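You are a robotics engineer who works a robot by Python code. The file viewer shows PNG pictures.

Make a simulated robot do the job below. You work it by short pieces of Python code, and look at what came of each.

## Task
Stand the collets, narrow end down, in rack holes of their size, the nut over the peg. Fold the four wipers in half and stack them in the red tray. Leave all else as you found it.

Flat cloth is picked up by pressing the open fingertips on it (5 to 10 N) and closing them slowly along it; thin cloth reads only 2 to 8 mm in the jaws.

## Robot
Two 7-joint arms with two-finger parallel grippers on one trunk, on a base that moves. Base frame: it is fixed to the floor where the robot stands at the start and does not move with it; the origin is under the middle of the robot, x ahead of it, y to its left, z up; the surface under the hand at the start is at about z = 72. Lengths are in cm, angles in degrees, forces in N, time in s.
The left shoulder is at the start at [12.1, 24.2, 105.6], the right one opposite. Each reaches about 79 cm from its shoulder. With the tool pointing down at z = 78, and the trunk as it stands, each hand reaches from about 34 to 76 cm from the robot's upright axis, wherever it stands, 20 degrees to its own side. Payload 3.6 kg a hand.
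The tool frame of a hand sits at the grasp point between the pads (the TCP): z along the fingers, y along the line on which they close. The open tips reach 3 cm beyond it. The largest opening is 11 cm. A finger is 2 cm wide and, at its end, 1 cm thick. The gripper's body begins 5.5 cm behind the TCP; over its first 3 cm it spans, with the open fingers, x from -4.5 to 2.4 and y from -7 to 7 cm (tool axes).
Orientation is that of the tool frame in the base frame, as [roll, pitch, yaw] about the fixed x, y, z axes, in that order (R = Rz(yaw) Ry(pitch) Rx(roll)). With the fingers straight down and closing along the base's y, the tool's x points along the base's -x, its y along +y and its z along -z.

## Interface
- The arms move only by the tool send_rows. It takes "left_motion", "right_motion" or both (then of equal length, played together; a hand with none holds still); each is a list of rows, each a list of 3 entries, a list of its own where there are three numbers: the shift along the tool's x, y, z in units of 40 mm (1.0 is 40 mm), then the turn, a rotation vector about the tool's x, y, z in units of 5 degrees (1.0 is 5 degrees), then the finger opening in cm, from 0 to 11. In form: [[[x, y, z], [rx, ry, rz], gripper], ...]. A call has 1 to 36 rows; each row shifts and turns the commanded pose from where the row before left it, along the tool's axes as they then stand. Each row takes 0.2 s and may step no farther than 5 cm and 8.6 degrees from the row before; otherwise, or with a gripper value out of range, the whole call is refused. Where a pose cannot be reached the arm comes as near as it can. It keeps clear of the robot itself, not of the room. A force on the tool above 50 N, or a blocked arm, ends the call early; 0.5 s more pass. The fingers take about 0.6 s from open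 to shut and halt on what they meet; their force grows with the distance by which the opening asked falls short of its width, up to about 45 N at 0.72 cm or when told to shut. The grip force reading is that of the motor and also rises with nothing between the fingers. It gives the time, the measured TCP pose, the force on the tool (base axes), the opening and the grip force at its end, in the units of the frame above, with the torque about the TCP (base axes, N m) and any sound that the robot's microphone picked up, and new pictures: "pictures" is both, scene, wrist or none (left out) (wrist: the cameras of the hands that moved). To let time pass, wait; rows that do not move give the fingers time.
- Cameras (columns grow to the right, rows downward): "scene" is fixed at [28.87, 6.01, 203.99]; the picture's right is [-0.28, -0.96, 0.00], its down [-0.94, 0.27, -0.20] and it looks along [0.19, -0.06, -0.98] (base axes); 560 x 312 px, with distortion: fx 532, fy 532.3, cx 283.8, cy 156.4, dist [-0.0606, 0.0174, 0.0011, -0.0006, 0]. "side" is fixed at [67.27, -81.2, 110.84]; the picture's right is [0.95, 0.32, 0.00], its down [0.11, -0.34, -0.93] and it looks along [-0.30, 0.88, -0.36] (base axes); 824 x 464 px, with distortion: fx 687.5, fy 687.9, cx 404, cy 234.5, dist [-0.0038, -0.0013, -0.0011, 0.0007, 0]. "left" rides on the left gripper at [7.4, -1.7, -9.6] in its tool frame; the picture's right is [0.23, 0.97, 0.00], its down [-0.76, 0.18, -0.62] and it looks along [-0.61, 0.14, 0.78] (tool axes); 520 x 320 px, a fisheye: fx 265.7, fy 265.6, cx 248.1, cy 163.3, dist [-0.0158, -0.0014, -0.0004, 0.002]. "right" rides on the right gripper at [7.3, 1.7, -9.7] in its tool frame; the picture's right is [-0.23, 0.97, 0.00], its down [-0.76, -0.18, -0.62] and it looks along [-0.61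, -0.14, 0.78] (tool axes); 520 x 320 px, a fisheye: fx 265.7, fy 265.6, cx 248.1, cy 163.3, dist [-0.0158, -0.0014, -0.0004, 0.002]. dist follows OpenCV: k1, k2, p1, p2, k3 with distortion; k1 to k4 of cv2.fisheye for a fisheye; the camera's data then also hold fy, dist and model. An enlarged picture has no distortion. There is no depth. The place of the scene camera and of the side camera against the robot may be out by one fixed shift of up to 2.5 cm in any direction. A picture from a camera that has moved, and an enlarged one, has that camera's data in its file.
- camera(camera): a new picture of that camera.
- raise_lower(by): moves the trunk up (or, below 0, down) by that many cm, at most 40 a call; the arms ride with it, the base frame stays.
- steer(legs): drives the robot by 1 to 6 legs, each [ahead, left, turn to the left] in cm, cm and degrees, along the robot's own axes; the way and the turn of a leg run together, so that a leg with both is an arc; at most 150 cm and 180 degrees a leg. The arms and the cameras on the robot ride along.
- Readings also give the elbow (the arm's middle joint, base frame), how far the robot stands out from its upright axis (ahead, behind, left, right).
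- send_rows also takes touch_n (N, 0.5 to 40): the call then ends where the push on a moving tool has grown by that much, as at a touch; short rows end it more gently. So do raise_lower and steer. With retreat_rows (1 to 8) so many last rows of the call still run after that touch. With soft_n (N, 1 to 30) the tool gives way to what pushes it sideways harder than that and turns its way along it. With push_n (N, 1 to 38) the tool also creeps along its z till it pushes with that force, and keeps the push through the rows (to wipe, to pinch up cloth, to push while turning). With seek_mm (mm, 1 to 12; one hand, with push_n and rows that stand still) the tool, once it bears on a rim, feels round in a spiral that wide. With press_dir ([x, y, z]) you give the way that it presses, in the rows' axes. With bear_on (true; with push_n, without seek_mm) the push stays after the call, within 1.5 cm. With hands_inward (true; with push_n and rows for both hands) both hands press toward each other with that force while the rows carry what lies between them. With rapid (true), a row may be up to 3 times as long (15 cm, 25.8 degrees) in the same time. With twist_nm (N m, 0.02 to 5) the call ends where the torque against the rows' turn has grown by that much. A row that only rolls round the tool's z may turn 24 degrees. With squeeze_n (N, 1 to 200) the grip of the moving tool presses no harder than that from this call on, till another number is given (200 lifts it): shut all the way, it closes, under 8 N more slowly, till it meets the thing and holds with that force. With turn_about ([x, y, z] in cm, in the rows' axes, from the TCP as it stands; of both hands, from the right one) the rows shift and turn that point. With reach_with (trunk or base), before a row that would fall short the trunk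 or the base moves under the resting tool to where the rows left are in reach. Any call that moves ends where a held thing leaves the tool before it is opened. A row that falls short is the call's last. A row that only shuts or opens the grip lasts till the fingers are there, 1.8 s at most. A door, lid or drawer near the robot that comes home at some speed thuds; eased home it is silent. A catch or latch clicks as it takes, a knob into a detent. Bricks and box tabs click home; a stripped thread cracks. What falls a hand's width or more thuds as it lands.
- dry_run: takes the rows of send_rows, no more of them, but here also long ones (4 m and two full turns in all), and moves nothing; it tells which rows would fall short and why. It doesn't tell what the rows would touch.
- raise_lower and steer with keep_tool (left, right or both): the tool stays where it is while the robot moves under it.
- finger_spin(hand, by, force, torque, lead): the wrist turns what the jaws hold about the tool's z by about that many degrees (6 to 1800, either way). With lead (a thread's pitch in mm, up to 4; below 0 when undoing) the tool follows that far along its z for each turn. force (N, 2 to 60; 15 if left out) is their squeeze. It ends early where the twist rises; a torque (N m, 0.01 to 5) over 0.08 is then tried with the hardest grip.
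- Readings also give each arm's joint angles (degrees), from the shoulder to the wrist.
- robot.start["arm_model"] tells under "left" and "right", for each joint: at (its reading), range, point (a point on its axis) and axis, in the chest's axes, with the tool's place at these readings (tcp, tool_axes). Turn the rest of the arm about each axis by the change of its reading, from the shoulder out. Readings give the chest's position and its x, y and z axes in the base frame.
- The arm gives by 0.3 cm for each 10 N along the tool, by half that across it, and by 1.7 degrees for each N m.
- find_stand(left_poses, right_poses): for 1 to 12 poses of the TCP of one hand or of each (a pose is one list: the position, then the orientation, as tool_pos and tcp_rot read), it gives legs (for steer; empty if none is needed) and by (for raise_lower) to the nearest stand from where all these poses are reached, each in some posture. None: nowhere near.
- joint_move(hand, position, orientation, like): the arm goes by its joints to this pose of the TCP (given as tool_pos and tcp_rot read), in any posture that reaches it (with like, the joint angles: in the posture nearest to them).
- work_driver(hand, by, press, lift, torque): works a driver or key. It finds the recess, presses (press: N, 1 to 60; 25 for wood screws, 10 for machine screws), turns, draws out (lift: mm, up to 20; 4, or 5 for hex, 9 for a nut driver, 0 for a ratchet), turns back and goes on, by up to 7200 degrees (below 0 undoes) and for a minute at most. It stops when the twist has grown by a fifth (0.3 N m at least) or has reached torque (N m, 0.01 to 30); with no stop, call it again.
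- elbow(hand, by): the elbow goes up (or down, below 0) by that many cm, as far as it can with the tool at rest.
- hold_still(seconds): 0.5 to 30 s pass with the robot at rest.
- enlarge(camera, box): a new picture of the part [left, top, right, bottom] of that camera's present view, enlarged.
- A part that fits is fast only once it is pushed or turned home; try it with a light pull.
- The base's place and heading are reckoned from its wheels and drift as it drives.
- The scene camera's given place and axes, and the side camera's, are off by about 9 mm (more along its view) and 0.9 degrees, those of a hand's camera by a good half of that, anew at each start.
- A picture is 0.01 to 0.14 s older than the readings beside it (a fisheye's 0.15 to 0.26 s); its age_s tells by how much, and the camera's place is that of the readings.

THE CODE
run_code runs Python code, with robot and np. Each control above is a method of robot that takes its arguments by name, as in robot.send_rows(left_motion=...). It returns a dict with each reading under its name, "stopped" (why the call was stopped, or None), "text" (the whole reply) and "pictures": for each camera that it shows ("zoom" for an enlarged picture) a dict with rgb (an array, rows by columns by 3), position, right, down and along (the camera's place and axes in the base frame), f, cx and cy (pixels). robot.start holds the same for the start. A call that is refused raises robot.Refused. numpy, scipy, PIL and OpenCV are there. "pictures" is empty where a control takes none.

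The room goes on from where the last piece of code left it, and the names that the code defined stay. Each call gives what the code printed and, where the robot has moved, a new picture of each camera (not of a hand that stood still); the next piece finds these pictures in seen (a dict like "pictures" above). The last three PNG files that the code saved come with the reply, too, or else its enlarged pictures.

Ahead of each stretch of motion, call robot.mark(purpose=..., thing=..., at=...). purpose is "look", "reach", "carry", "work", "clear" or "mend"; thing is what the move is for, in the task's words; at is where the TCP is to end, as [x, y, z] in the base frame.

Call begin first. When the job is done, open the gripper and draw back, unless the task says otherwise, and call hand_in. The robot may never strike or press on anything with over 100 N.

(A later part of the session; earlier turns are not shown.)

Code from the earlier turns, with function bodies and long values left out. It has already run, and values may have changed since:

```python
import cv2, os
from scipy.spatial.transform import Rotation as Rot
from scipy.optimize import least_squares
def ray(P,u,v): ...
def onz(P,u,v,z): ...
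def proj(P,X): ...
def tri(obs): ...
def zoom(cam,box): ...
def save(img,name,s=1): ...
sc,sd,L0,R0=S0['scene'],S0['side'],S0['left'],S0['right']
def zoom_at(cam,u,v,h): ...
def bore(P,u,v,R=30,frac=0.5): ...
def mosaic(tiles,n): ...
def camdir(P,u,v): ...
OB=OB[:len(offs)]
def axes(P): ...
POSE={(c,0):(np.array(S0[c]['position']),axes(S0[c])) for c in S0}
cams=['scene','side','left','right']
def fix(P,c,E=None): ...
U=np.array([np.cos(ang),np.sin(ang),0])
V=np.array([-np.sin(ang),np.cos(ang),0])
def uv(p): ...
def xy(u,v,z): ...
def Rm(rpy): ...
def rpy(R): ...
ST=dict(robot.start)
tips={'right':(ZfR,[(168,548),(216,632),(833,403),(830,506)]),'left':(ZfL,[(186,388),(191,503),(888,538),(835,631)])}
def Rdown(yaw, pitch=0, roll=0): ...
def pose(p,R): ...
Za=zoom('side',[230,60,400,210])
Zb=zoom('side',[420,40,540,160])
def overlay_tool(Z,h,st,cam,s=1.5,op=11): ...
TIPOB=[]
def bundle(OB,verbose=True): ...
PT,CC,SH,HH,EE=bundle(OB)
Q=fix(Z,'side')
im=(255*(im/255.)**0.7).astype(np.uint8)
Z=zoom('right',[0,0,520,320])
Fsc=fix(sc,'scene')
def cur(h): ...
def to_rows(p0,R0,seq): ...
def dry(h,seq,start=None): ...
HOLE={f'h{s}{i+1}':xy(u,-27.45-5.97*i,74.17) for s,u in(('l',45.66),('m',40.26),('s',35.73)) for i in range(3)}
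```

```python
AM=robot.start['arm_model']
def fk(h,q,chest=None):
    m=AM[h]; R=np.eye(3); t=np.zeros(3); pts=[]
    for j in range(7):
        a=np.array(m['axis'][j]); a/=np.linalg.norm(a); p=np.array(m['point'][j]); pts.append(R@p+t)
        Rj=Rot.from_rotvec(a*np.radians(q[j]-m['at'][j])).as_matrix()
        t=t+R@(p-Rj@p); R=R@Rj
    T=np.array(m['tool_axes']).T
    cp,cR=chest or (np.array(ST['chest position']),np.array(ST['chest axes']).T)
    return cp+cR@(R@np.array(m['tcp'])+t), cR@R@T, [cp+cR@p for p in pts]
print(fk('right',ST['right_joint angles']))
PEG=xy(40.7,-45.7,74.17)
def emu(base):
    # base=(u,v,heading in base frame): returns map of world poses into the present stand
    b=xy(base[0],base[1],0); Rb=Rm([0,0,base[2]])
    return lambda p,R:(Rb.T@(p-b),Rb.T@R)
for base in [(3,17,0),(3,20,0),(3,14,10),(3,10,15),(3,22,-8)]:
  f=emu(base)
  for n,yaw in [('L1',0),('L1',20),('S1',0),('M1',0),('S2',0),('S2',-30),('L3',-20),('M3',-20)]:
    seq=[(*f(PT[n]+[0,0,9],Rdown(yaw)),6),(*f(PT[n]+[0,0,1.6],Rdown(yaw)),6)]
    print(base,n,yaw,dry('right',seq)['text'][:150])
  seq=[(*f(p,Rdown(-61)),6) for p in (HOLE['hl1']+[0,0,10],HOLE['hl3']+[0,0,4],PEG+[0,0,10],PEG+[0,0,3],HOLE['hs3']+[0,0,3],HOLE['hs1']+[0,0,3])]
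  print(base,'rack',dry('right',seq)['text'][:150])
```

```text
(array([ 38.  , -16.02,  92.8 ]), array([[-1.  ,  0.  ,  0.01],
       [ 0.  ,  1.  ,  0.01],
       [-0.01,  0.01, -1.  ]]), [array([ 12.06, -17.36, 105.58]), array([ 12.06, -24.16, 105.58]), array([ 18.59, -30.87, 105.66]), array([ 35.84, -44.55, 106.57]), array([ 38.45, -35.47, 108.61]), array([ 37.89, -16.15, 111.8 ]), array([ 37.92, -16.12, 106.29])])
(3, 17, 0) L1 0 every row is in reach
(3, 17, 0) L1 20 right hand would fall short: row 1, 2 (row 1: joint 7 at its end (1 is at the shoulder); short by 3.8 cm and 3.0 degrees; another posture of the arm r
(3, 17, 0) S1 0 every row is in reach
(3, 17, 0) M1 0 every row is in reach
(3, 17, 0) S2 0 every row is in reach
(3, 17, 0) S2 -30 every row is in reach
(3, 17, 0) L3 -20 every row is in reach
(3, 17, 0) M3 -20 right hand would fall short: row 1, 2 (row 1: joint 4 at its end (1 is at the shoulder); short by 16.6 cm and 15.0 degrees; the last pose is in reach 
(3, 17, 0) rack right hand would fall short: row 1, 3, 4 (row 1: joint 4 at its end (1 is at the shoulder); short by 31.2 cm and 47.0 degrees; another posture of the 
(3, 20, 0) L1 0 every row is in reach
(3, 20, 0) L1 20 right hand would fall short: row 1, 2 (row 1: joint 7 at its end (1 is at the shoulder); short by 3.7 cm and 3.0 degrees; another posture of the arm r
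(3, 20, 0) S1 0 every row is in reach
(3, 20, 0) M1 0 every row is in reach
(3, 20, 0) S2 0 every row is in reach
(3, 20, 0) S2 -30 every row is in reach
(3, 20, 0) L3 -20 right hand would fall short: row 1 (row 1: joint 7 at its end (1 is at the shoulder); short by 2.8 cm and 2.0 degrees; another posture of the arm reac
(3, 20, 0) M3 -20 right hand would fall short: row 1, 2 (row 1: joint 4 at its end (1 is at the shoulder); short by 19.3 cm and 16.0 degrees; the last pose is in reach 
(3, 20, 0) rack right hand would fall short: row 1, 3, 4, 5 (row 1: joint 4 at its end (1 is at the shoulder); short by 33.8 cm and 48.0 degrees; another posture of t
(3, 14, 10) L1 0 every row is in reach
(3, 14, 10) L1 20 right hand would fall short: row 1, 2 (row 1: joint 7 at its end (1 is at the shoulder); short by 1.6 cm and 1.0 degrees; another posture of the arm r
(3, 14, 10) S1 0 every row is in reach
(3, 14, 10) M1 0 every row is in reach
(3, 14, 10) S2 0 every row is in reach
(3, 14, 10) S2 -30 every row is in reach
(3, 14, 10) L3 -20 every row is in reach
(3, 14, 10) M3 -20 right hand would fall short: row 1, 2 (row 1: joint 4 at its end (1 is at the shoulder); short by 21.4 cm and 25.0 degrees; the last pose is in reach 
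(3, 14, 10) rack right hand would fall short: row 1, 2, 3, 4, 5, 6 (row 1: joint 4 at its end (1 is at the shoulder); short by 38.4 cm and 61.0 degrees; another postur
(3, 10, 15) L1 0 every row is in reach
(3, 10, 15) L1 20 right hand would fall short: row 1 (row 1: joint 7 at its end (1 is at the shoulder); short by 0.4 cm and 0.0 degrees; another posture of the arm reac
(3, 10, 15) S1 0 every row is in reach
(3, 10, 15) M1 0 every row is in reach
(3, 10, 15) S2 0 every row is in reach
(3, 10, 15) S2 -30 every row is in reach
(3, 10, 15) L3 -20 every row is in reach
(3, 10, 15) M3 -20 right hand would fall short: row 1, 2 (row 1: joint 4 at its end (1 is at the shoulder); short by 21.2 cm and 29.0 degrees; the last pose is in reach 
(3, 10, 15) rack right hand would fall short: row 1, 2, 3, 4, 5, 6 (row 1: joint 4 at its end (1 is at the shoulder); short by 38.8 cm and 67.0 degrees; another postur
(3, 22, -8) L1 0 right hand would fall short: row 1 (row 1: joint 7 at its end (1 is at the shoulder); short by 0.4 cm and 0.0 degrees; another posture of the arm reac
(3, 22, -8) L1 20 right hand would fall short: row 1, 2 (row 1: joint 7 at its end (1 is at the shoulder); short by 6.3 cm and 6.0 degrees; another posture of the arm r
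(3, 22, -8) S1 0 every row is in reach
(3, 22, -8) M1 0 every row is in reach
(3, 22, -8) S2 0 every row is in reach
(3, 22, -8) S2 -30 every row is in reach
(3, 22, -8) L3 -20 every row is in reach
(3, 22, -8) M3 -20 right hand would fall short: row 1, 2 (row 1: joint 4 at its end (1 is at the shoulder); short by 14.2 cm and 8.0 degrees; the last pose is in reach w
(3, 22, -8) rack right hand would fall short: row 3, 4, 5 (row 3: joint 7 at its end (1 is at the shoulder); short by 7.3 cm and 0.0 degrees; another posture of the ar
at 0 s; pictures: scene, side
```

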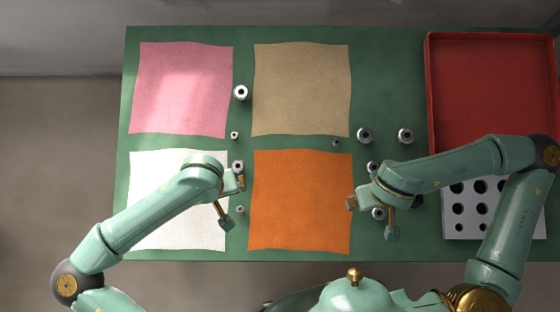

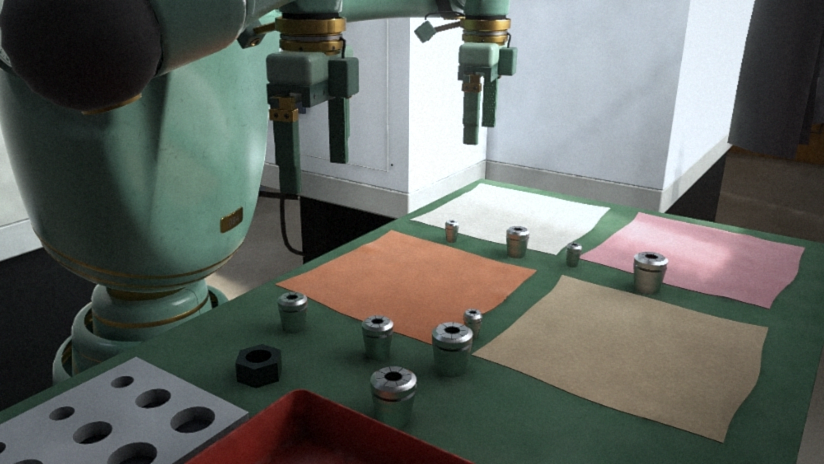

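```python
from scipy.ndimage import gaussian_filter1d, map_coordinates
def W(p,yaw,g,pitch=0,roll=0): return np.array([p[0],p[1],p[2],yaw,pitch,roll,g],float)
def wR(w): return Rdown(w[3],w[4],w[5])
CMD={'right':W(ST['right_tool_pos'],0,11),'left':W(ST['left_tool_pos'],0,11)}
def sample(wps,v=4.2,om=7.6,rnd=0.5,ease=1.5,n=None):
    # wps: (k,7*m) array; returns samples along a corner-rounded path with eased ends
    wps=np.array(wps,float); m=wps.shape[1]//7
    def met(d):
        d=d.reshape(len(d),m,7)
        return np.max(np.maximum(np.linalg.norm(d[:,:,:3],axis=2)/v,np.linalg.norm(d[:,:,3:6],axis=2)/om),axis=1)
    L=np.maximum(met(np.diff(wps,axis=0)),1e-3); s=np.r_[0,np.cumsum(L)]
    N=max(int(s[-1]/0.02),20); ss=np.linspace(0,s[-1],N)
    D=np.stack([np.interp(ss,s,wps[:,j]) for j in range(wps.shape[1])],1)
    if rnd>0 and len(wps)>2:
        E=np.vstack([2*D[0]-D[:0:-1],D,2*D[-1]-D[-2::-1]])
        D=gaussian_filter1d(E,rnd/(s[-1]/N),axis=0,mode='nearest')[N-1:2*N-1]; D[0]=wps[0]; D[-1]=wps[-1]
    s=np.r_[0,np.cumsum(np.maximum(met(np.diff(D,axis=0)),1e-9))]
    if n is None: n=max(2,int(np.ceil(s[-1]+ease)))
    t=(np.arange(n*20)+.5)/20; sp=np.minimum(1,np.minimum(t,n-t)/max(ease,1e-3)); c=np.cumsum(sp)[19::20]; c=c/c[-1]*s[-1]
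    return np.stack([np.interp(c,s,D[:,j]) for j in range(D.shape[1])],1)
FROM={'right':None,'left':None}   # pose from which rows are reckoned (None: as measured)
def startpose(h): return FROM[h] or cur(h)
def rows_of(h,S,start=None):
    p,R=start or startpose(h); return to_rows(p,R,[(w[:3],wR(w),w[6]) for w in S])
def show(r,hs):
    for h in hs:
        print(h,'pos',r[h+'_tool_pos'],'rot',r[h+'_tcp_rot'],'F',r[h+'_wrist_force'],'grip',r[h+'_grip_width'],r[h+'_grasp_force'],'q',r[h+'_joint angles'],'err',np.array(r[h+'_tool_pos'])-CMD[h][:3],np.degrees(Rot.from_matrix(Rm(r[h+'_tcp_rot'])@wR(CMD[h]).T).as_rotvec()))
    print('t',r['t'],'stopped',r['stopped'],'chest',r['chest position'],{k:v for k,v in r.items() if k not in robot.start})
def play(h,S,**kw):
    r=robot.send_rows(**{h+'_motion':rows_of(h,S)},**kw); ST.update(r); CMD[h]=np.array(S[-1]); show(r,[h]); return r
def go(h,wps,sk={},**kw): return play(h,sample([CMD[h]]+list(wps),**sk),**kw)
def drygo(h,wps): return robot.dry_run(**{h+'_motion':rows_of(h,wps)})['text']
def ortho(Q,c,half,res=0.01):
    n=int(2*half/res); g=(np.arange(n)-(n-1)/2)*res
    A,B=np.meshgrid(-g,-g)   # picture right = -V, picture down = -U
    X=np.array(c)+A.reshape(-1,1)*V+B.reshape(-1,1)*U
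    q=proj(Q,X).reshape(n,n,2).astype(np.float32)
    return cv2.remap(Q['rgb'],q[...,0],q[...,1],cv2.INTER_CUBIC)
def o2w(c,n,res,i,j): return np.array(c)-(i-(n-1)/2)*res*V-(j-(n-1)/2)*res*U
def find_circle(Q,c,rs,search=1.0,half=None,res=0.02,sign=1):
    half=half or max(rs)+search+0.4
    im=ortho(Q,c,half,res); n=len(im); g=cv2.GaussianBlur(np.log(im.astype(np.float32).mean(2)+15),(0,0),1.2)
    gx=cv2.Sobel(g,cv2.CV_32F,1,0); gy=cv2.Sobel(g,cv2.CV_32F,0,1); mg=np.hypot(gx,gy); k=1/(mg+0.25); gx*=k; gy*=k
    best=(-1e9,)
    yy,xx=np.mgrid[:n,:n]; ok=np.hypot(xx-n/2,yy-n/2)<search/res
    for r in rs:
        R=r/res; m=int(R)+3; y,x=np.mgrid[-m:m+1,-m:m+1]; d=np.hypot(x,y)+1e-6; w=np.exp(-(d-R)**2/1.0); w/=w.sum()
        s=sign*(cv2.filter2D(gx,-1,(w*x/d).astype(np.float32))+cv2.filter2D(gy,-1,(w*y/d).astype(np.float32))); s=np.where(ok,s,-9)
        j,i=np.unravel_index(s.argmax(),s.shape)
        if s[j,i]>best[0]: best=(s[j,i],i,j,r)
    s,i,j,r=best; im=im.copy(); cv2.circle(im,(int(i),int(j)),int(round(r/res)),(255,0,0),1); cv2.drawMarker(im,(n//2,n//2),(0,255,255),cv2.MARKER_CROSS,8,1)
    return o2w(c,n,res,i,j),r,float(s),cv2.resize(im,(300,300),interpolation=cv2.INTER_AREA)
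def look_at(cam,c,size):
    P=robot.camera(camera=cam)['pictures'][cam]; Q=fix(P,cam)
    q=proj(Q,[np.array(c)+[a*size,b*size,0] for a in(-1,1) for b in (-1,1)])
    H,Wd=P['rgb'].shape[:2]; lo=q.min(0); hi=q.max(0)
    b=[int(np.clip(lo[0],0,Wd-30)),int(np.clip(lo[1],0,H-30)),int(np.clip(hi[0],30,Wd)),int(np.clip(hi[1],30,H))]
    Z=zoom(cam,b); return fix(Z,cam),Z
DIA={'L':4.1,'M':3.3,'S':2.1}; HT={'L':4.6,'M':4.0,'S':3.15}; DEEP={'L':1.9,'M':1.7,'S':1.25}; HR={'l':1.85,'m':1.51,'s':1.0}
up=lambda z:np.array([0,0,z],float)
t=[]
for n in('M3','L2','S3'):
    Q,Z=look_at('right',PT[n],3); c,r,s,im=find_circle(Q,PT[n],np.arange(.25,.8,.02)); print(n,c,c-PT[n],r,s); t.append(im)
save(np.hstack(t),'a.png')
g=PT['M3']+up(3-1.7)
S=np.vstack([sample([CMD['right'],W(g+up(5),-10,5.6)]),sample([W(g+up(5),-10,5.6),W(g,-10,5.6)]),sample([W(g,-10,3),W(g+up(4)+[1,0,0],-10,3),W([39,-28,g[2]+6],-28,3),W([35,-42,g[2]+6],-50,3),W(HOLE['hm3']+up(8.5),-61,3),W(HOLE['hm3']+up(4),-61,3)])])
print(len(S),drygo('right',S))
```

```text
M3 [ 35.61 -18.44  75.97] [ 0.12 -0.1   0.  ] 0.6500000000000004 0.8437084555625916
L2 [ 54.69 -20.94  76.56] [ 0.2 -0.1  0. ] 0.7900000000000005 0.9201201796531677
S3 [ 55.24 -13.86  75.11] [ 0.21 -0.08  0.  ] 0.3900000000000001 0.9160956144332886
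20 every row is in reach
at 0 s; pictures: scene, side, a.png
```

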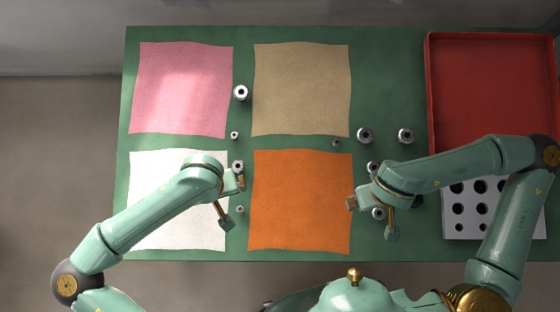

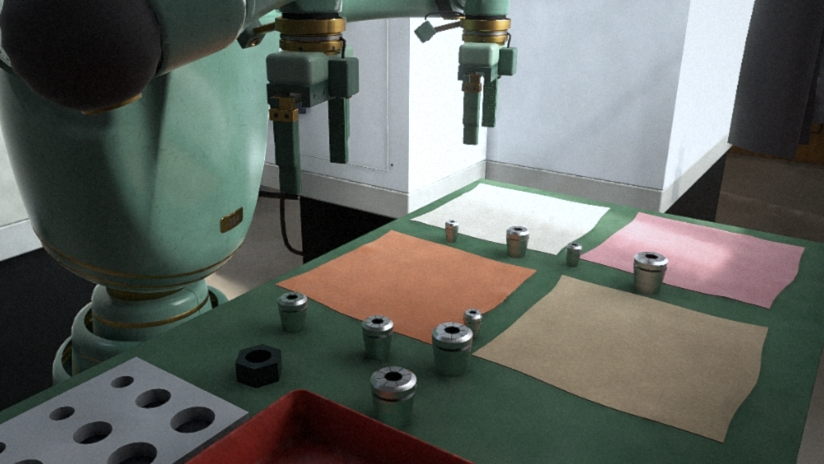

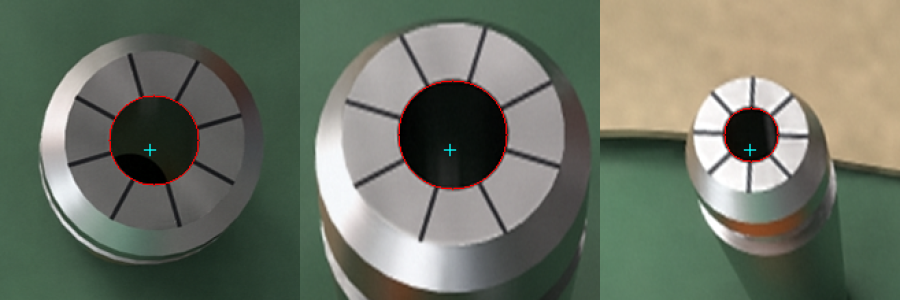

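```python
BORE={'L':0.8,'M':0.65,'S':0.4}
g=np.array([35.61,-18.44,75.97])+up(3-DEEP['M'])
robot.mark(purpose='reach',thing='medium collet',at=list(map(float,g)))
r=go('right',[W(g+up(4.5),-10,5.6)])
def see_collet(n,c,search=1.0):
    Q,Z=look_at('right',c,3); c2,r,s,im=find_circle(Q,c,BORE[n[0]]+np.arange(-.06,.07,.01),search=search,half=2.4); print(n,'seen',c2,'diff',c2-c,'r',round(r,2),'score',round(s,2)); return c2,im
c,im=see_collet('M3',PT['M3']); save(im,'a.png')
```

```text
right pos [35.6, -18.44, 81.73] rot [-179.8, 0.1, 170.0] F [0.0, 0.0, 0.0] grip 5.57 0.1 q [92.0, 52.6, -86.9, 143.1, -139.0, 112.6, -116.7] err [-0.01  0.   -0.04] [-0.21 -0.06 -0.  ]
t 1.5 stopped None chest [10.21, 0.01, 106.12] {"right joints allow a turn about the tool's z of": [310.0, -80.0]}
M3 seen [ 35.53 -18.47  75.97] diff [ 0.04 -0.12  0.  ] r 0.63 score 0.88
at 2 s; pictures: scene, right, side, a.png
```

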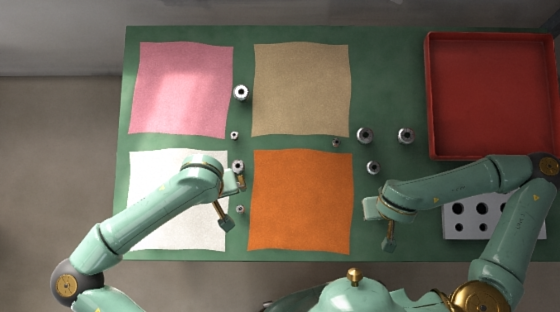

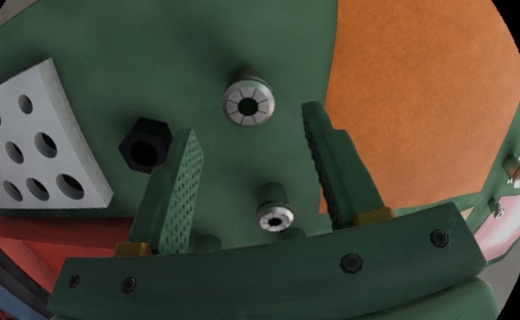

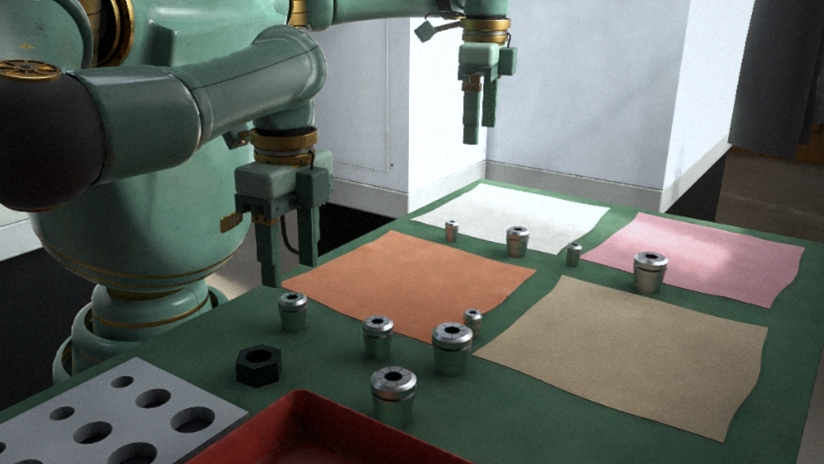

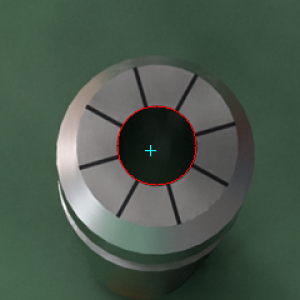

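```python
def play(h,S,**kw):
    r=robot.send_rows(**{h+'_motion':rows_of(h,S)},**kw); ST.update(r); CMD[h]=np.array(S[-1]); 
    FROM[h]=None if r['stopped'] else (CMD[h][:3].copy(),wR(CMD[h]))
    show(r,[h]); return r
FROM['right']=(CMD['right'][:3].copy(),wR(CMD['right']))
def grab(n,c,yaw=None):
    w=CMD['right']; yaw=w[3] if yaw is None else yaw
    g=c+up(3-DEEP[n[0]])
    S=sample([w,W(g+up(2.2),yaw,w[6]),W(g,yaw,w[6])],v=2.5,ease=1.2)
    S=np.vstack([S,W(g,yaw,DIA[n[0]]-0.7)])
    return play('right',S)
r=grab('M3',c)
Z=zoom('side',[230,240,350,350]); save(Z,'a.png')
Q,Z=look_at('right',c,3); save(Z,'b.png')
c2,im=see_collet('M3',c)
```

```text
right pos [35.52, -18.5, 77.3] rot [-179.7, 0.3, 170.0] F [1.2, -0.8, 1.5] grip 3.14 31.1 q [86.6, 52.3, -91.9, 140.7, -145.9, 107.7, -115.4] err [-0.01 -0.03  0.03] [-0.35 -0.24 -0.  ]
t 3.3 stopped None chest [10.22, 0.0, 106.12] {"right joints allow a turn about the tool's z of": [300.0, -90.0]}
M3 seen [ 35.59 -18.43  75.97] diff [0.06 0.03 0.  ] r 0.63 score 0.9
at 3 s; pictures: scene, right, side, a.png, b.png
```

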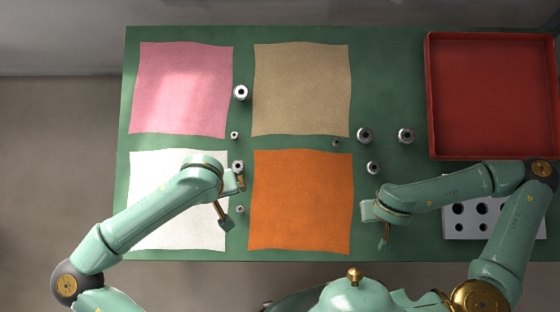

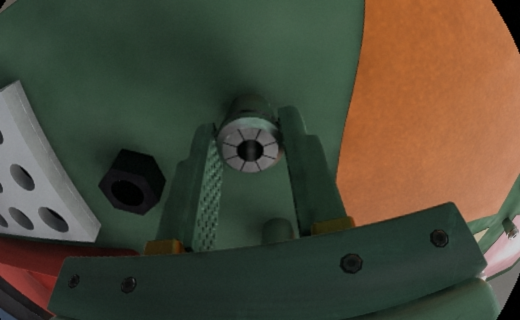

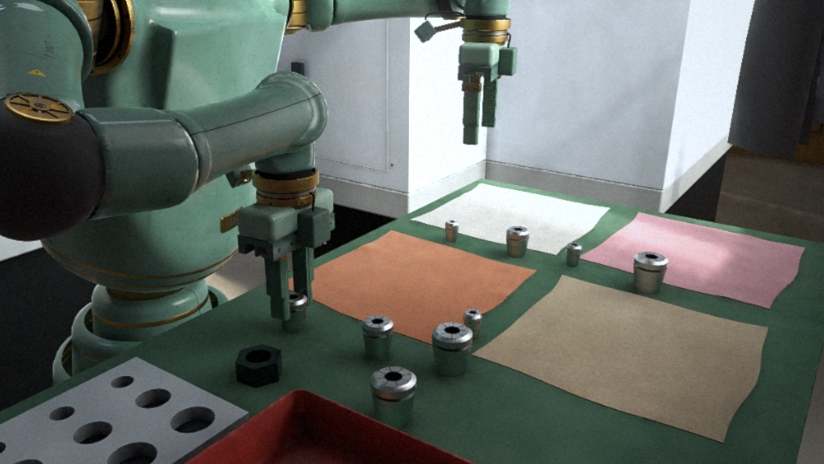

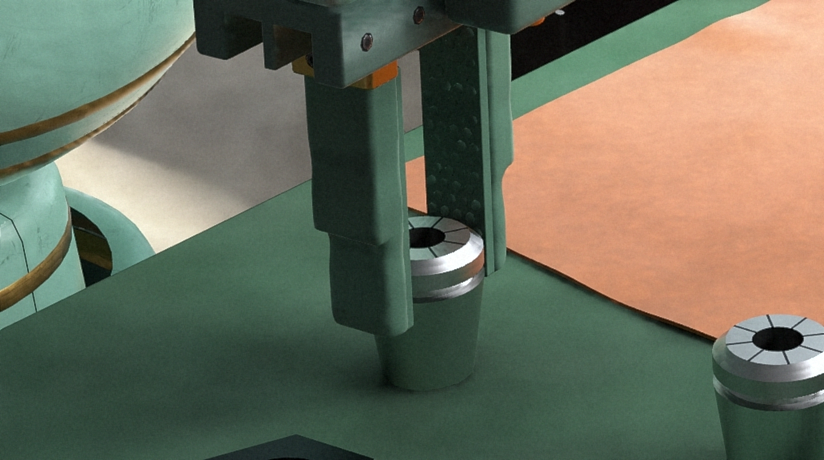

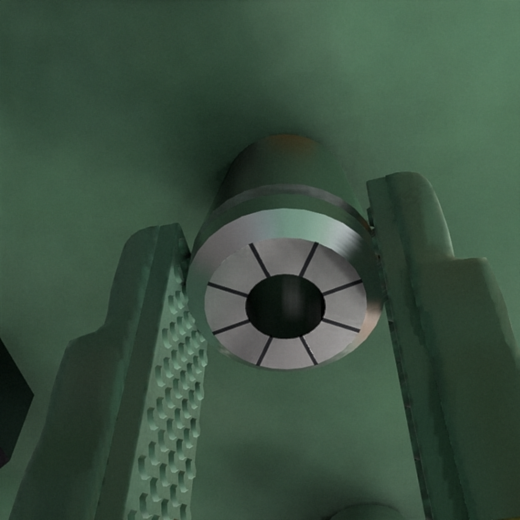

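```python
def tool_pt(h,X): p,R=cur(h); return R.T@(np.array(X)-p)
def see_held(n):
    p,R=cur('right'); c=p+R@[0,0,3-DEEP[n[0]]]
    c2,im=see_collet(n,c,0.7); o=tool_pt('right',c2); print(' held at (tool)',o); return o,im
def see_holes(names,off=np.zeros(3),search=0.8):
    out={};t=[]
    for k in names:
        c=HOLE[k]+off; Q,Z=look_at('right',c,3.2)
        c2,r,s,im=find_circle(Q,c,HR[k[1]]+np.arange(-.06,.07,.02),search=search,half=2.8); out[k]=c2; t.append(im)
        print(k,'seen',c2,'diff',c2-HOLE[k],'r',round(r,2),'score',round(s,2))
    return out,t
def hover_z(n,gap=3.3): return 74.17+gap+HT[n[0]]+3-DEEP[n[0]]
def seat_z(n): return 72.77+HT[n[0]]+3-DEEP[n[0]]
w=CMD['right']; gr=w[6]; hz=hover_z('M'); H=HOLE['hm3']
robot.mark(purpose='carry',thing='medium collet',at=[float(H[0]),float(H[1]),seat_z('M')])
r=go('right',[W(w[:3]+[0.3,0,3.5],-10,gr),W([39,-27,hz+.5],-26,gr),W([35.5,-41,hz+.5],-48,gr),W([H[0],H[1],hz],-61,gr)])
o,im=see_held('M3'); hs,t=see_holes(['hm3','hm2','hs3','hs2','hl2'])
save(mosaic([im]+t,3),'a.png')
```

```text
right pos [27.9, -48.97, 82.79] rot [180.0, 0.4, 119.0] F [0.3, -0.3, -1.0] grip 3.14 27.4 q [88.8, 118.9, -87.5, 132.7, -119.2, 89.0, -130.7] err [-0.03 -0.06  0.02] [-0.35 -0.19 -0.  ]
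t 6.1 stopped None chest [10.2, -0.01, 106.13] {"right joints allow a turn about the tool's z of": [340.0, -40.0]}
M3 seen [ 27.96 -48.73  81.49] diff [0.06 0.24 0.  ] r 0.66 score 0.34
 held at (tool) [0.18 0.17 1.3 ]
hm3 seen [ 28.28 -49.48  74.17] diff [ 0.35 -0.57  0.  ] r 1.51 score 0.56
hm2 seen [ 29.94 -43.79  74.17] diff [ 0.38 -0.62  0.  ] r 1.51 score 0.87
hs3 seen [ 23.91 -48.21  74.17] diff [ 0.33 -0.54  0.  ] r 1.0 score 0.83
hs2 seen [ 25.59 -42.46  74.17] diff [ 0.38 -0.53  0.  ] r 0.94 score 0.87
hl2 seen [ 35.07 -45.27  74.17] diff [ 0.31 -0.62  0.  ] r 1.85 score 0.86
at 6 s; pictures: scene, right, side, a.png
```

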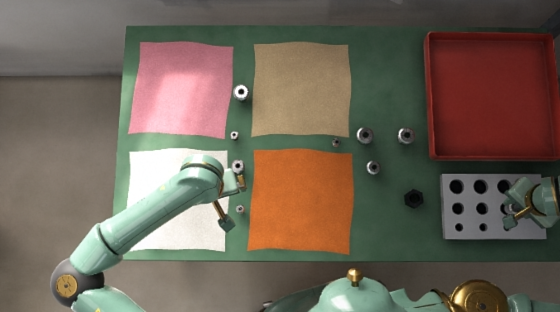

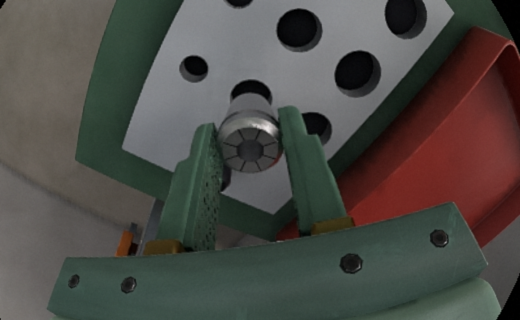

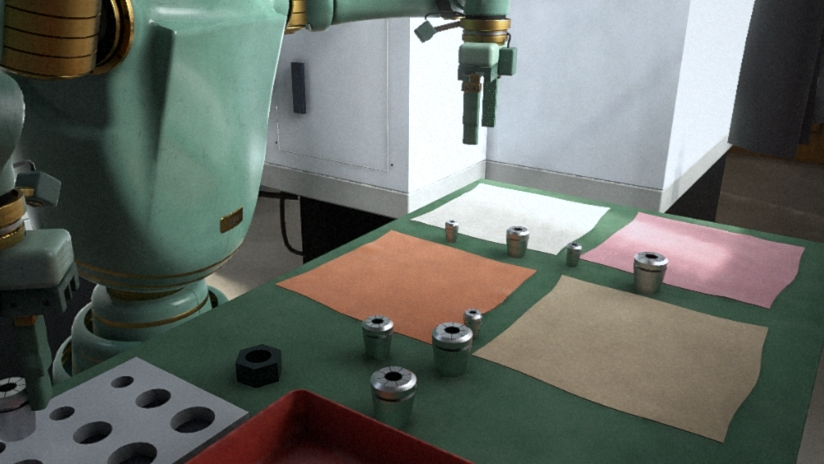

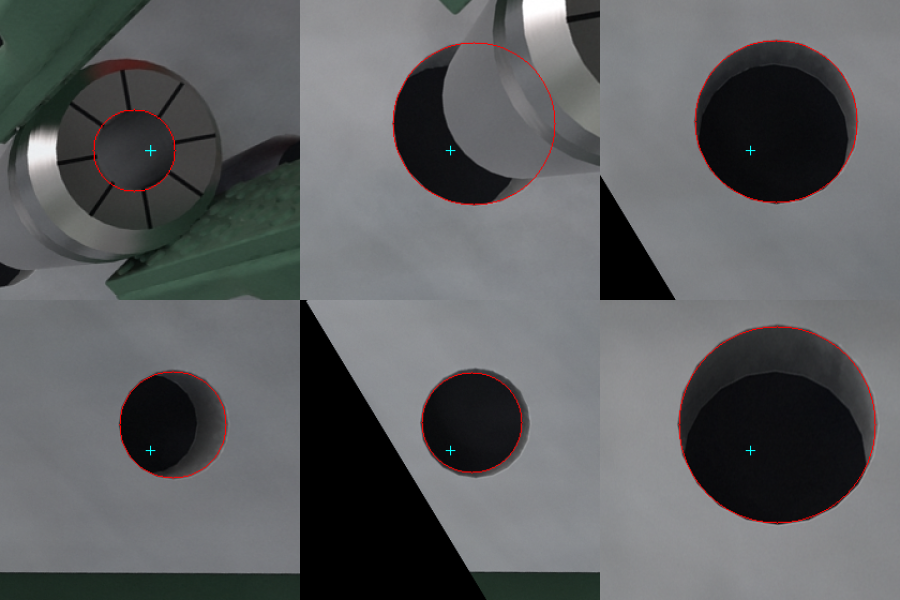

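```python
P=robot.camera(camera='right')['pictures']['right']; p,R=cur('right')
print(R.T@(P['position']-p), (R.T@axes(P)).round(4), P['position'])
p0=np.array(robot.start['right_tool_pos']);R_0=Rm(robot.start['right_tcp_rot'])
np.set_printoptions(precision=3)
print(R.T@axes(P)); print(R_0.T@(R0['position']-p0)); print(R_0.T@axes(R0))
np.set_printoptions(precision=2)
Q,Z=look_at('right',p+R@[0,0,1.3],3); save(Z,'a.png',1.5)
save(zoom('side',[0,330,120,464]),'b.png')
```

```text
[ 7.28  1.83 -9.7 ] [[-0.23 -0.76 -0.61]
 [ 0.97 -0.18 -0.14]
 [-0.   -0.62  0.78]] [ 25.94 -41.66  92.44]
[[-0.229 -0.762 -0.606]
 [ 0.974 -0.179 -0.142]
 [-0.    -0.622  0.783]]
[ 7.149  1.708 -9.756]
[[-0.229 -0.761 -0.607]
 [ 0.974 -0.179 -0.142]
 [-0.    -0.624  0.782]]
at 6 s; pictures: a.png, b.png
```

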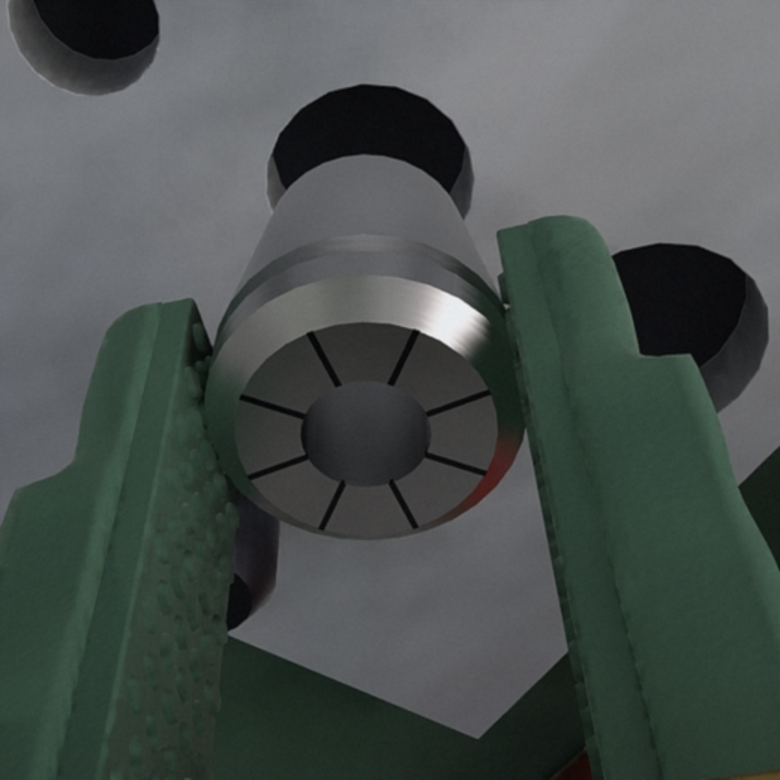

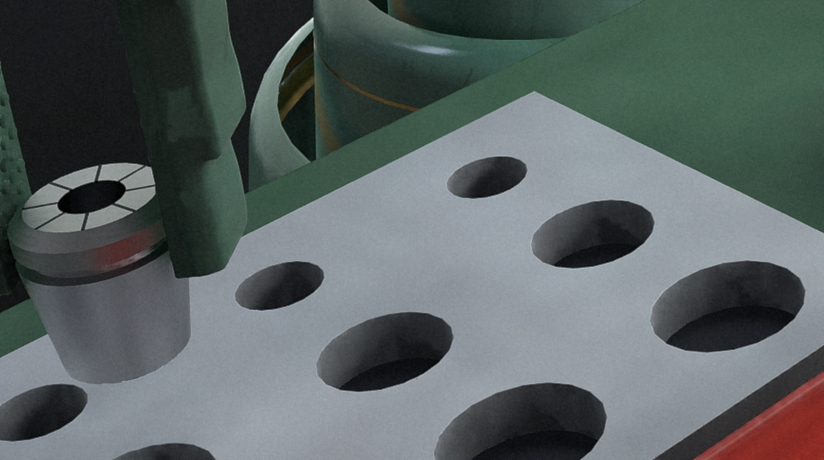

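```python
def circ(im,Q,c,r,col,s=1,R=np.eye(3)):
    a=np.linspace(0,2*np.pi,60); q=proj(Q,np.array(c)+np.stack([r*np.cos(a),r*np.sin(a),0*a],1)@R.T)*s
    cv2.polylines(im,[np.round(q*16).astype(np.int32)],True,col,1,cv2.LINE_AA,4)
def overlay_held(n,o,hole=None):
    p,R=cur('right'); Q,Z=look_at('right',p+R@[0,0,3.5],3); im=Z['rgb'].copy(); top=p+R@o
    circ(im,Q,top,BORE[n[0]],(255,0,0)); circ(im,Q,top-up(HT[n[0]]),{'L':1.5,'M':1.175,'S':0.73}[n[0]],(255,255,0))
    if hole is not None: circ(im,Q,hole,HR[n[0].lower()],(0,255,255))
    return im
save(overlay_held('M3',o,hs['hm3']),'a.png',1.5)
```

```text
at 6 s; pictures: a.png
```

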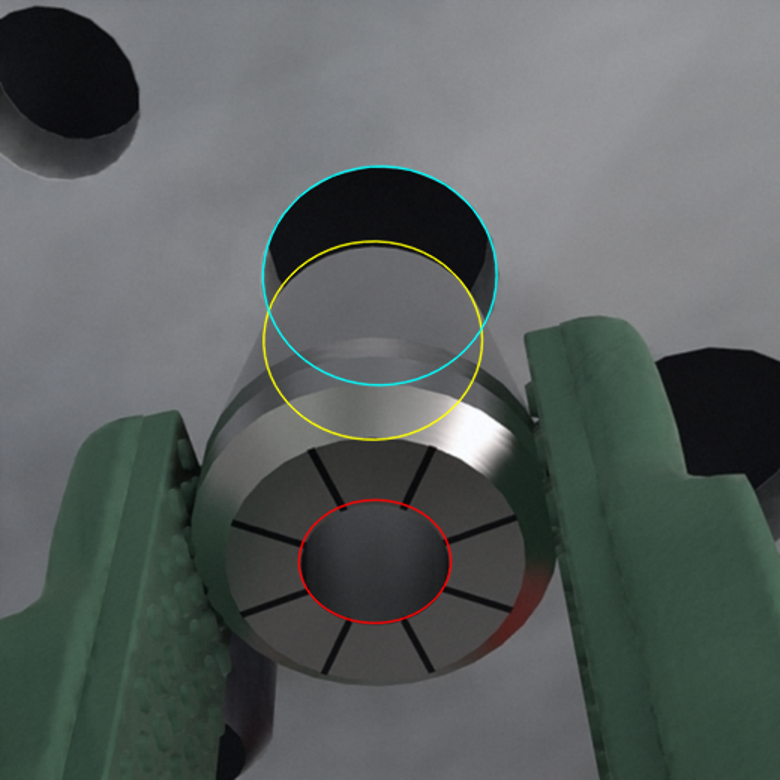

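```python
def insert(n,o,hole,extra=0.3):
    p,R=cur('right'); w=CMD['right']; d=hole-(p+R@o); d[2]=0
    tgt=w[:3]+d; tgt[2]=seat_z(n); yaw,gr=w[3],w[6]
    S=np.vstack([sample([w,W(tgt+up(2.6),yaw,gr),W(tgt+up(0.6),yaw,gr)],v=0.5,ease=0.5,rnd=1.0)]+[W(tgt+up(z),yaw,gr) for z in np.arange(0.4,-extra-0.01,-0.175)])
    r=play('right',S,touch_n=4); print('seat dz',r['right_tool_pos'][2]-seat_z(n))
    if r['stopped']: CMD['right'][:3]=r['right_tool_pos']
    return r
r=insert('M3',o,hs['hm3'])
Q,Z=look_at('right',hs['hm3']+up(1),3.5); save(Z,'a.png'); save(zoom('side',[0,370,120,464]),'b.png')
```

```text
right pos [28.2, -49.64, 78.13] rot [-179.9, 0.3, 119.0] F [-1.6, 0.6, -0.8] grip 3.14 27.2 q [88.5, 115.3, -96.4, 129.0, -121.8, 80.1, -126.6] err [-0.04  0.02  0.36] [-0.31 -0.06 -0.  ]
t 9.5 stopped stopped in row 14 (right hand): the force on the tool changed by as much as was asked; the commanded pose now lies on the row's line, as far along as the tool got chest [10.25, -0.01, 106.04] {"right joints allow a turn about the tool's z of": [330.0, -50.0], 'stopped in row 14 (right hand)': "the force on the tool changed by as much as was asked; the commanded pose now lies on the row's line, as far along as the tool got"}
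seat dz 0.060000000000002274
at 9 s; pictures: scene, right, side, a.png, b.png
```

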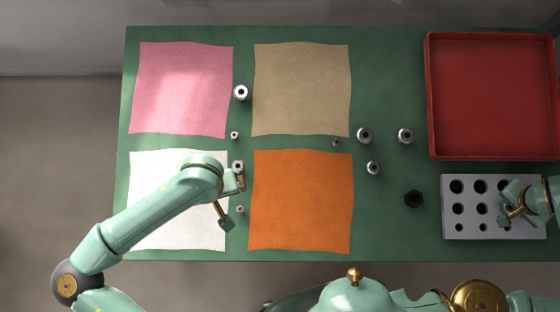

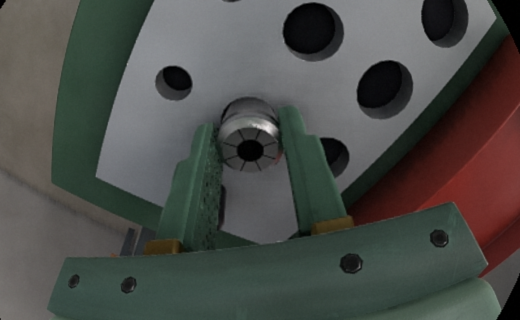

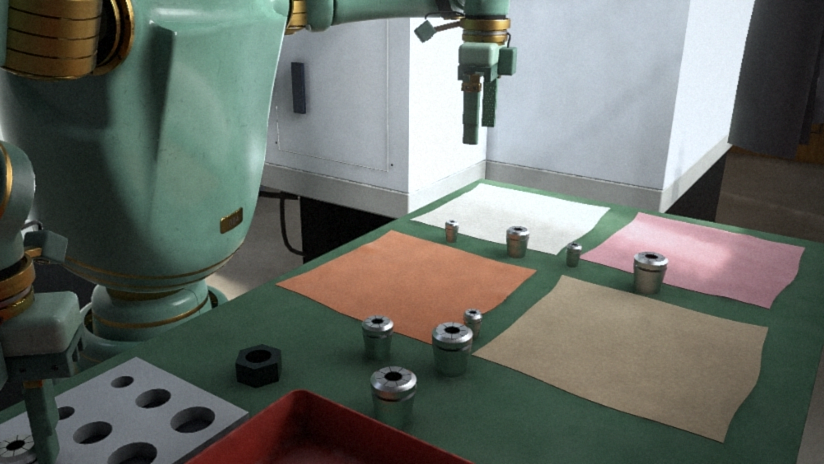

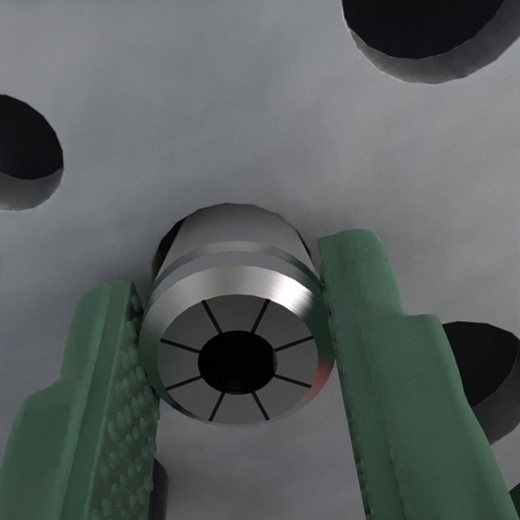

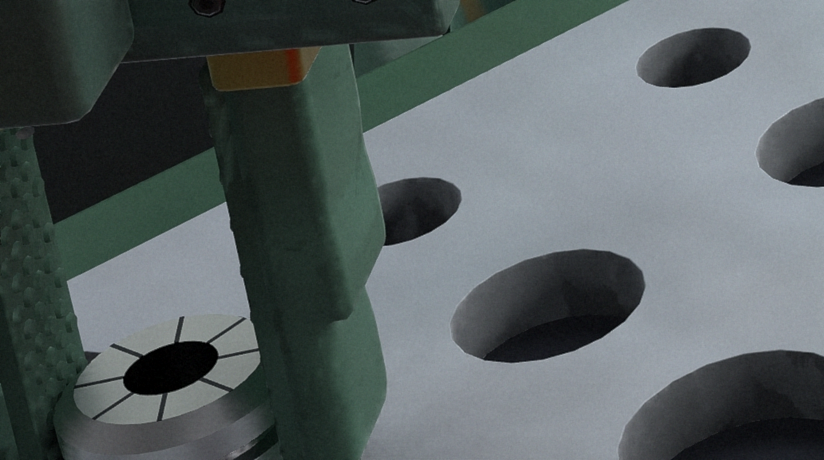

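```python
def insert(n,o,hole,extra=0.3):
    p,R=cur('right'); w=CMD['right']; d=hole-(p+R@o); d[2]=0
    tgt=w[:3]+d; tgt[2]=seat_z(n); yaw,gr=w[3],w[6]
    S=np.vstack([sample([w,W(tgt+up(2.6),yaw,gr),W(tgt+up(0.6),yaw,gr)],v=0.5,ease=0.5,rnd=1.0)]+[W(tgt+up(z),yaw,gr) for z in np.arange(0.4,-extra-0.01,-0.175)])
    r=play('right',S,touch_n=4); print('seat dz',r['right_tool_pos'][2]-seat_z(n))
    if r['stopped']:
        CMD['right'][2]=r['right_tool_pos'][2]; FROM['right']=(CMD['right'][:3].copy(),wR(CMD['right']))
    return r
CMD['right'][:3]=[28.24,-49.66,78.13]; FROM['right']=(CMD['right'][:3].copy(),wR(CMD['right']))
def release(n,name):
    w=CMD['right'].copy(); w[6]=DIA[n[0]]+1.0
    robot.mark(purpose='clear',thing=name,at=[float(w[0]),float(w[1]),float(w[2]+4)])
    return w
NAME={'L':'large collet','M':'medium collet','S':'small collet'}
def leave_and_reach(n_old,n,c,yaw,via,tz=84):
    w=release(n_old,NAME[n_old[0]]); play('right',[w])
    g=c+up(3-DEEP[n[0]]); op=DIA[n[0]]+2.2
    robot.mark(purpose='reach',thing=NAME[n[0]],at=list(map(float,g)))
    wps=[W([w[0],w[1],tz],w[3],w[6])]+[W([a,b,tz],y,op) for a,b,y in via]+[W(g+up(4.5),yaw,op)]
    return go('right',wps)
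r=leave_and_reach('M3','S3',PT['S3'],-55,[(42,-33,-58)])
c,im=see_collet('S3',PT['S3']); save(im,'a.png')
save(zoom('scene',[430,165,560,250]),'b.png')
```

```text
right pos [28.25, -49.66, 78.08] rot [-179.9, 0.3, 119.0] F [0.0, 0.1, -0.1] grip 4.33 0.0 q [88.5, 115.1, -96.4, 128.9, -121.8, 80.0, -126.6] err [ 0.01  0.   -0.05] [-0.31 -0.06 -0.  ]
t 10.0 stopped None chest [10.25, -0.01, 106.04] {'left_mean force': [0.06, 0.11, -0.06], 'right_mean force': [-0.52, 0.23, -0.36], "right joints allow a turn about the tool's z of": [330.0, -50.0]}
right pos [55.02, -13.87, 81.35] rot [180.0, 0.1, 125.1] F [0.2, -0.3, -0.2] grip 4.33 0.1 q [94.2, 32.1, -82.6, 96.5, -137.0, 112.2, -98.3] err [-0.02 -0.09 -0.01] [-0.08 -0.06  0.1 ]
t 13.7 stopped None chest [10.27, -0.0, 106.05] {"right joints allow a turn about the tool's z of": [280.0, -80.0]}
S3 seen [ 55.35 -13.79  75.11] diff [ 0.32 -0.02  0.  ] r 0.4 score 0.83
at 14 s; pictures: scene, right, side, a.png, b.png
```

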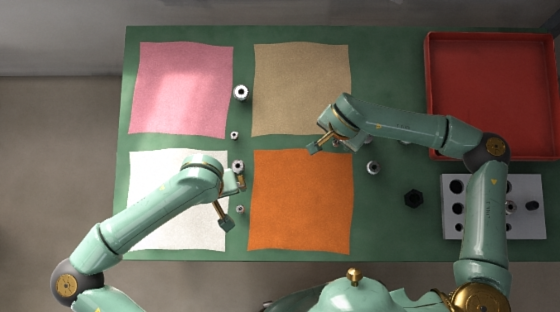

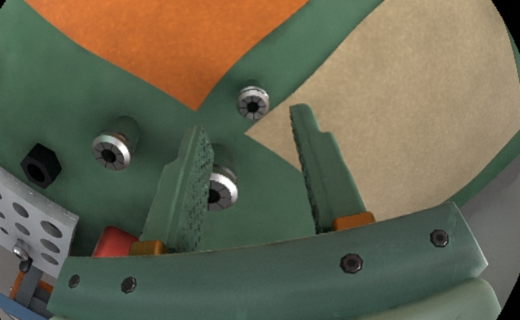

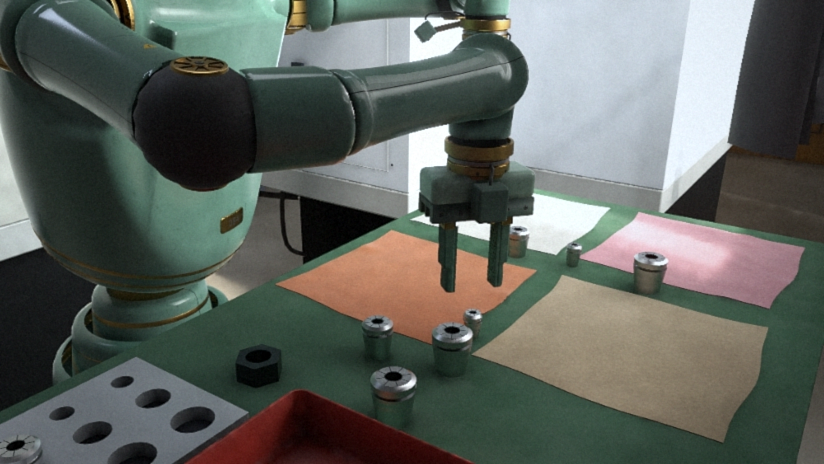

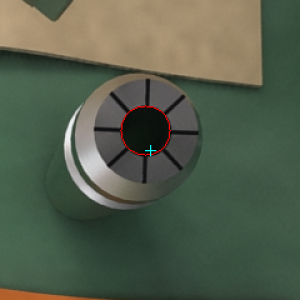

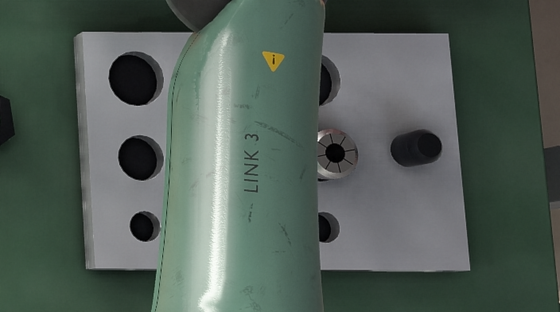

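```python
OFF=np.array([0.3,-0.65,0])
def carry(n,hole,yaw,via,tz=None,extra_holes=[]):
    w=CMD['right']; gr=w[6]; hz=hover_z(n[0]); H=HOLE[hole]+OFF; tz=tz or 79.3+HT[n[0]]+3-DEEP[n[0]]
    robot.mark(purpose='carry',thing=NAME[n[0]],at=[float(H[0]),float(H[1]),seat_z(n[0])])
    wps=[W([w[0],w[1],tz-1.5],w[3],gr)]+[W([a,b,tz],y,gr) for a,b,y in via]+[W([H[0],H[1],hz+0.8],yaw,gr),W([H[0],H[1],hz],yaw,gr)]
    r=go('right',wps)
    o,im=see_held(n); hs,t=see_holes([hole]+extra_holes,OFF)
    save(mosaic([im,cv2.resize(overlay_held(n,o,hs[hole]),(300,300))]+t,4),'a.png',1.2)
    return o,hs[hole]
def seat_z(n): return 72.8+HT[n[0]]+3-DEEP[n[0]]
r=grab('S3',c)
if abs(r['right_grip_width']-DIA['S'])<0.35: o,H=carry('S3','hs3',-61,[(44,-27,-57),(31,-43,-61)],extra_holes=['hs2','hm2'])
```

```text
right pos [55.35, -13.9, 76.85] rot [-179.9, 0.0, 125.1] F [0.3, 0.0, -0.2] grip 1.94 26.8 q [89.5, 31.2, -84.0, 93.3, -138.5, 106.8, -97.5] err [-0.   -0.11 -0.01] [-0.06  0.08  0.1 ]
t 16.0 stopped None chest [10.27, -0.0, 106.05] {"right joints allow a turn about the tool's z of": [280.0, -80.0]}
right pos [23.87, -48.34, 82.44] rot [179.9, 0.1, 119.2] F [0.2, 0.0, -0.3] grip 1.94 27.1 q [86.2, 126.8, -89.9, 137.7, -117.9, 83.2, -131.5] err [-0.   -0.02  0.07] [-0.04 -0.14  0.2 ]
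t 19.3 stopped None chest [10.15, -0.02, 106.24] {"right joints allow a turn about the tool's z of": [340.0, -40.0]}
S3 seen [ 23.97 -48.25  80.69] diff [0.1  0.09 0.  ] r 0.42 score 0.44
 held at (tool) [0.03 0.13 1.75]
hs3 seen [ 23.77 -48.28  74.17] diff [ 0.2  -0.61  0.  ] r 1.0 score 0.8
hs2 seen [ 25.41 -42.6   74.17] diff [ 0.2  -0.67  0.  ] r 1.0 score 0.88
hm2 seen [ 29.78 -43.87  74.17] diff [ 0.21 -0.7   0.  ] r 1.51 score 0.87
at 19 s; pictures: scene, right, side, a.png
```

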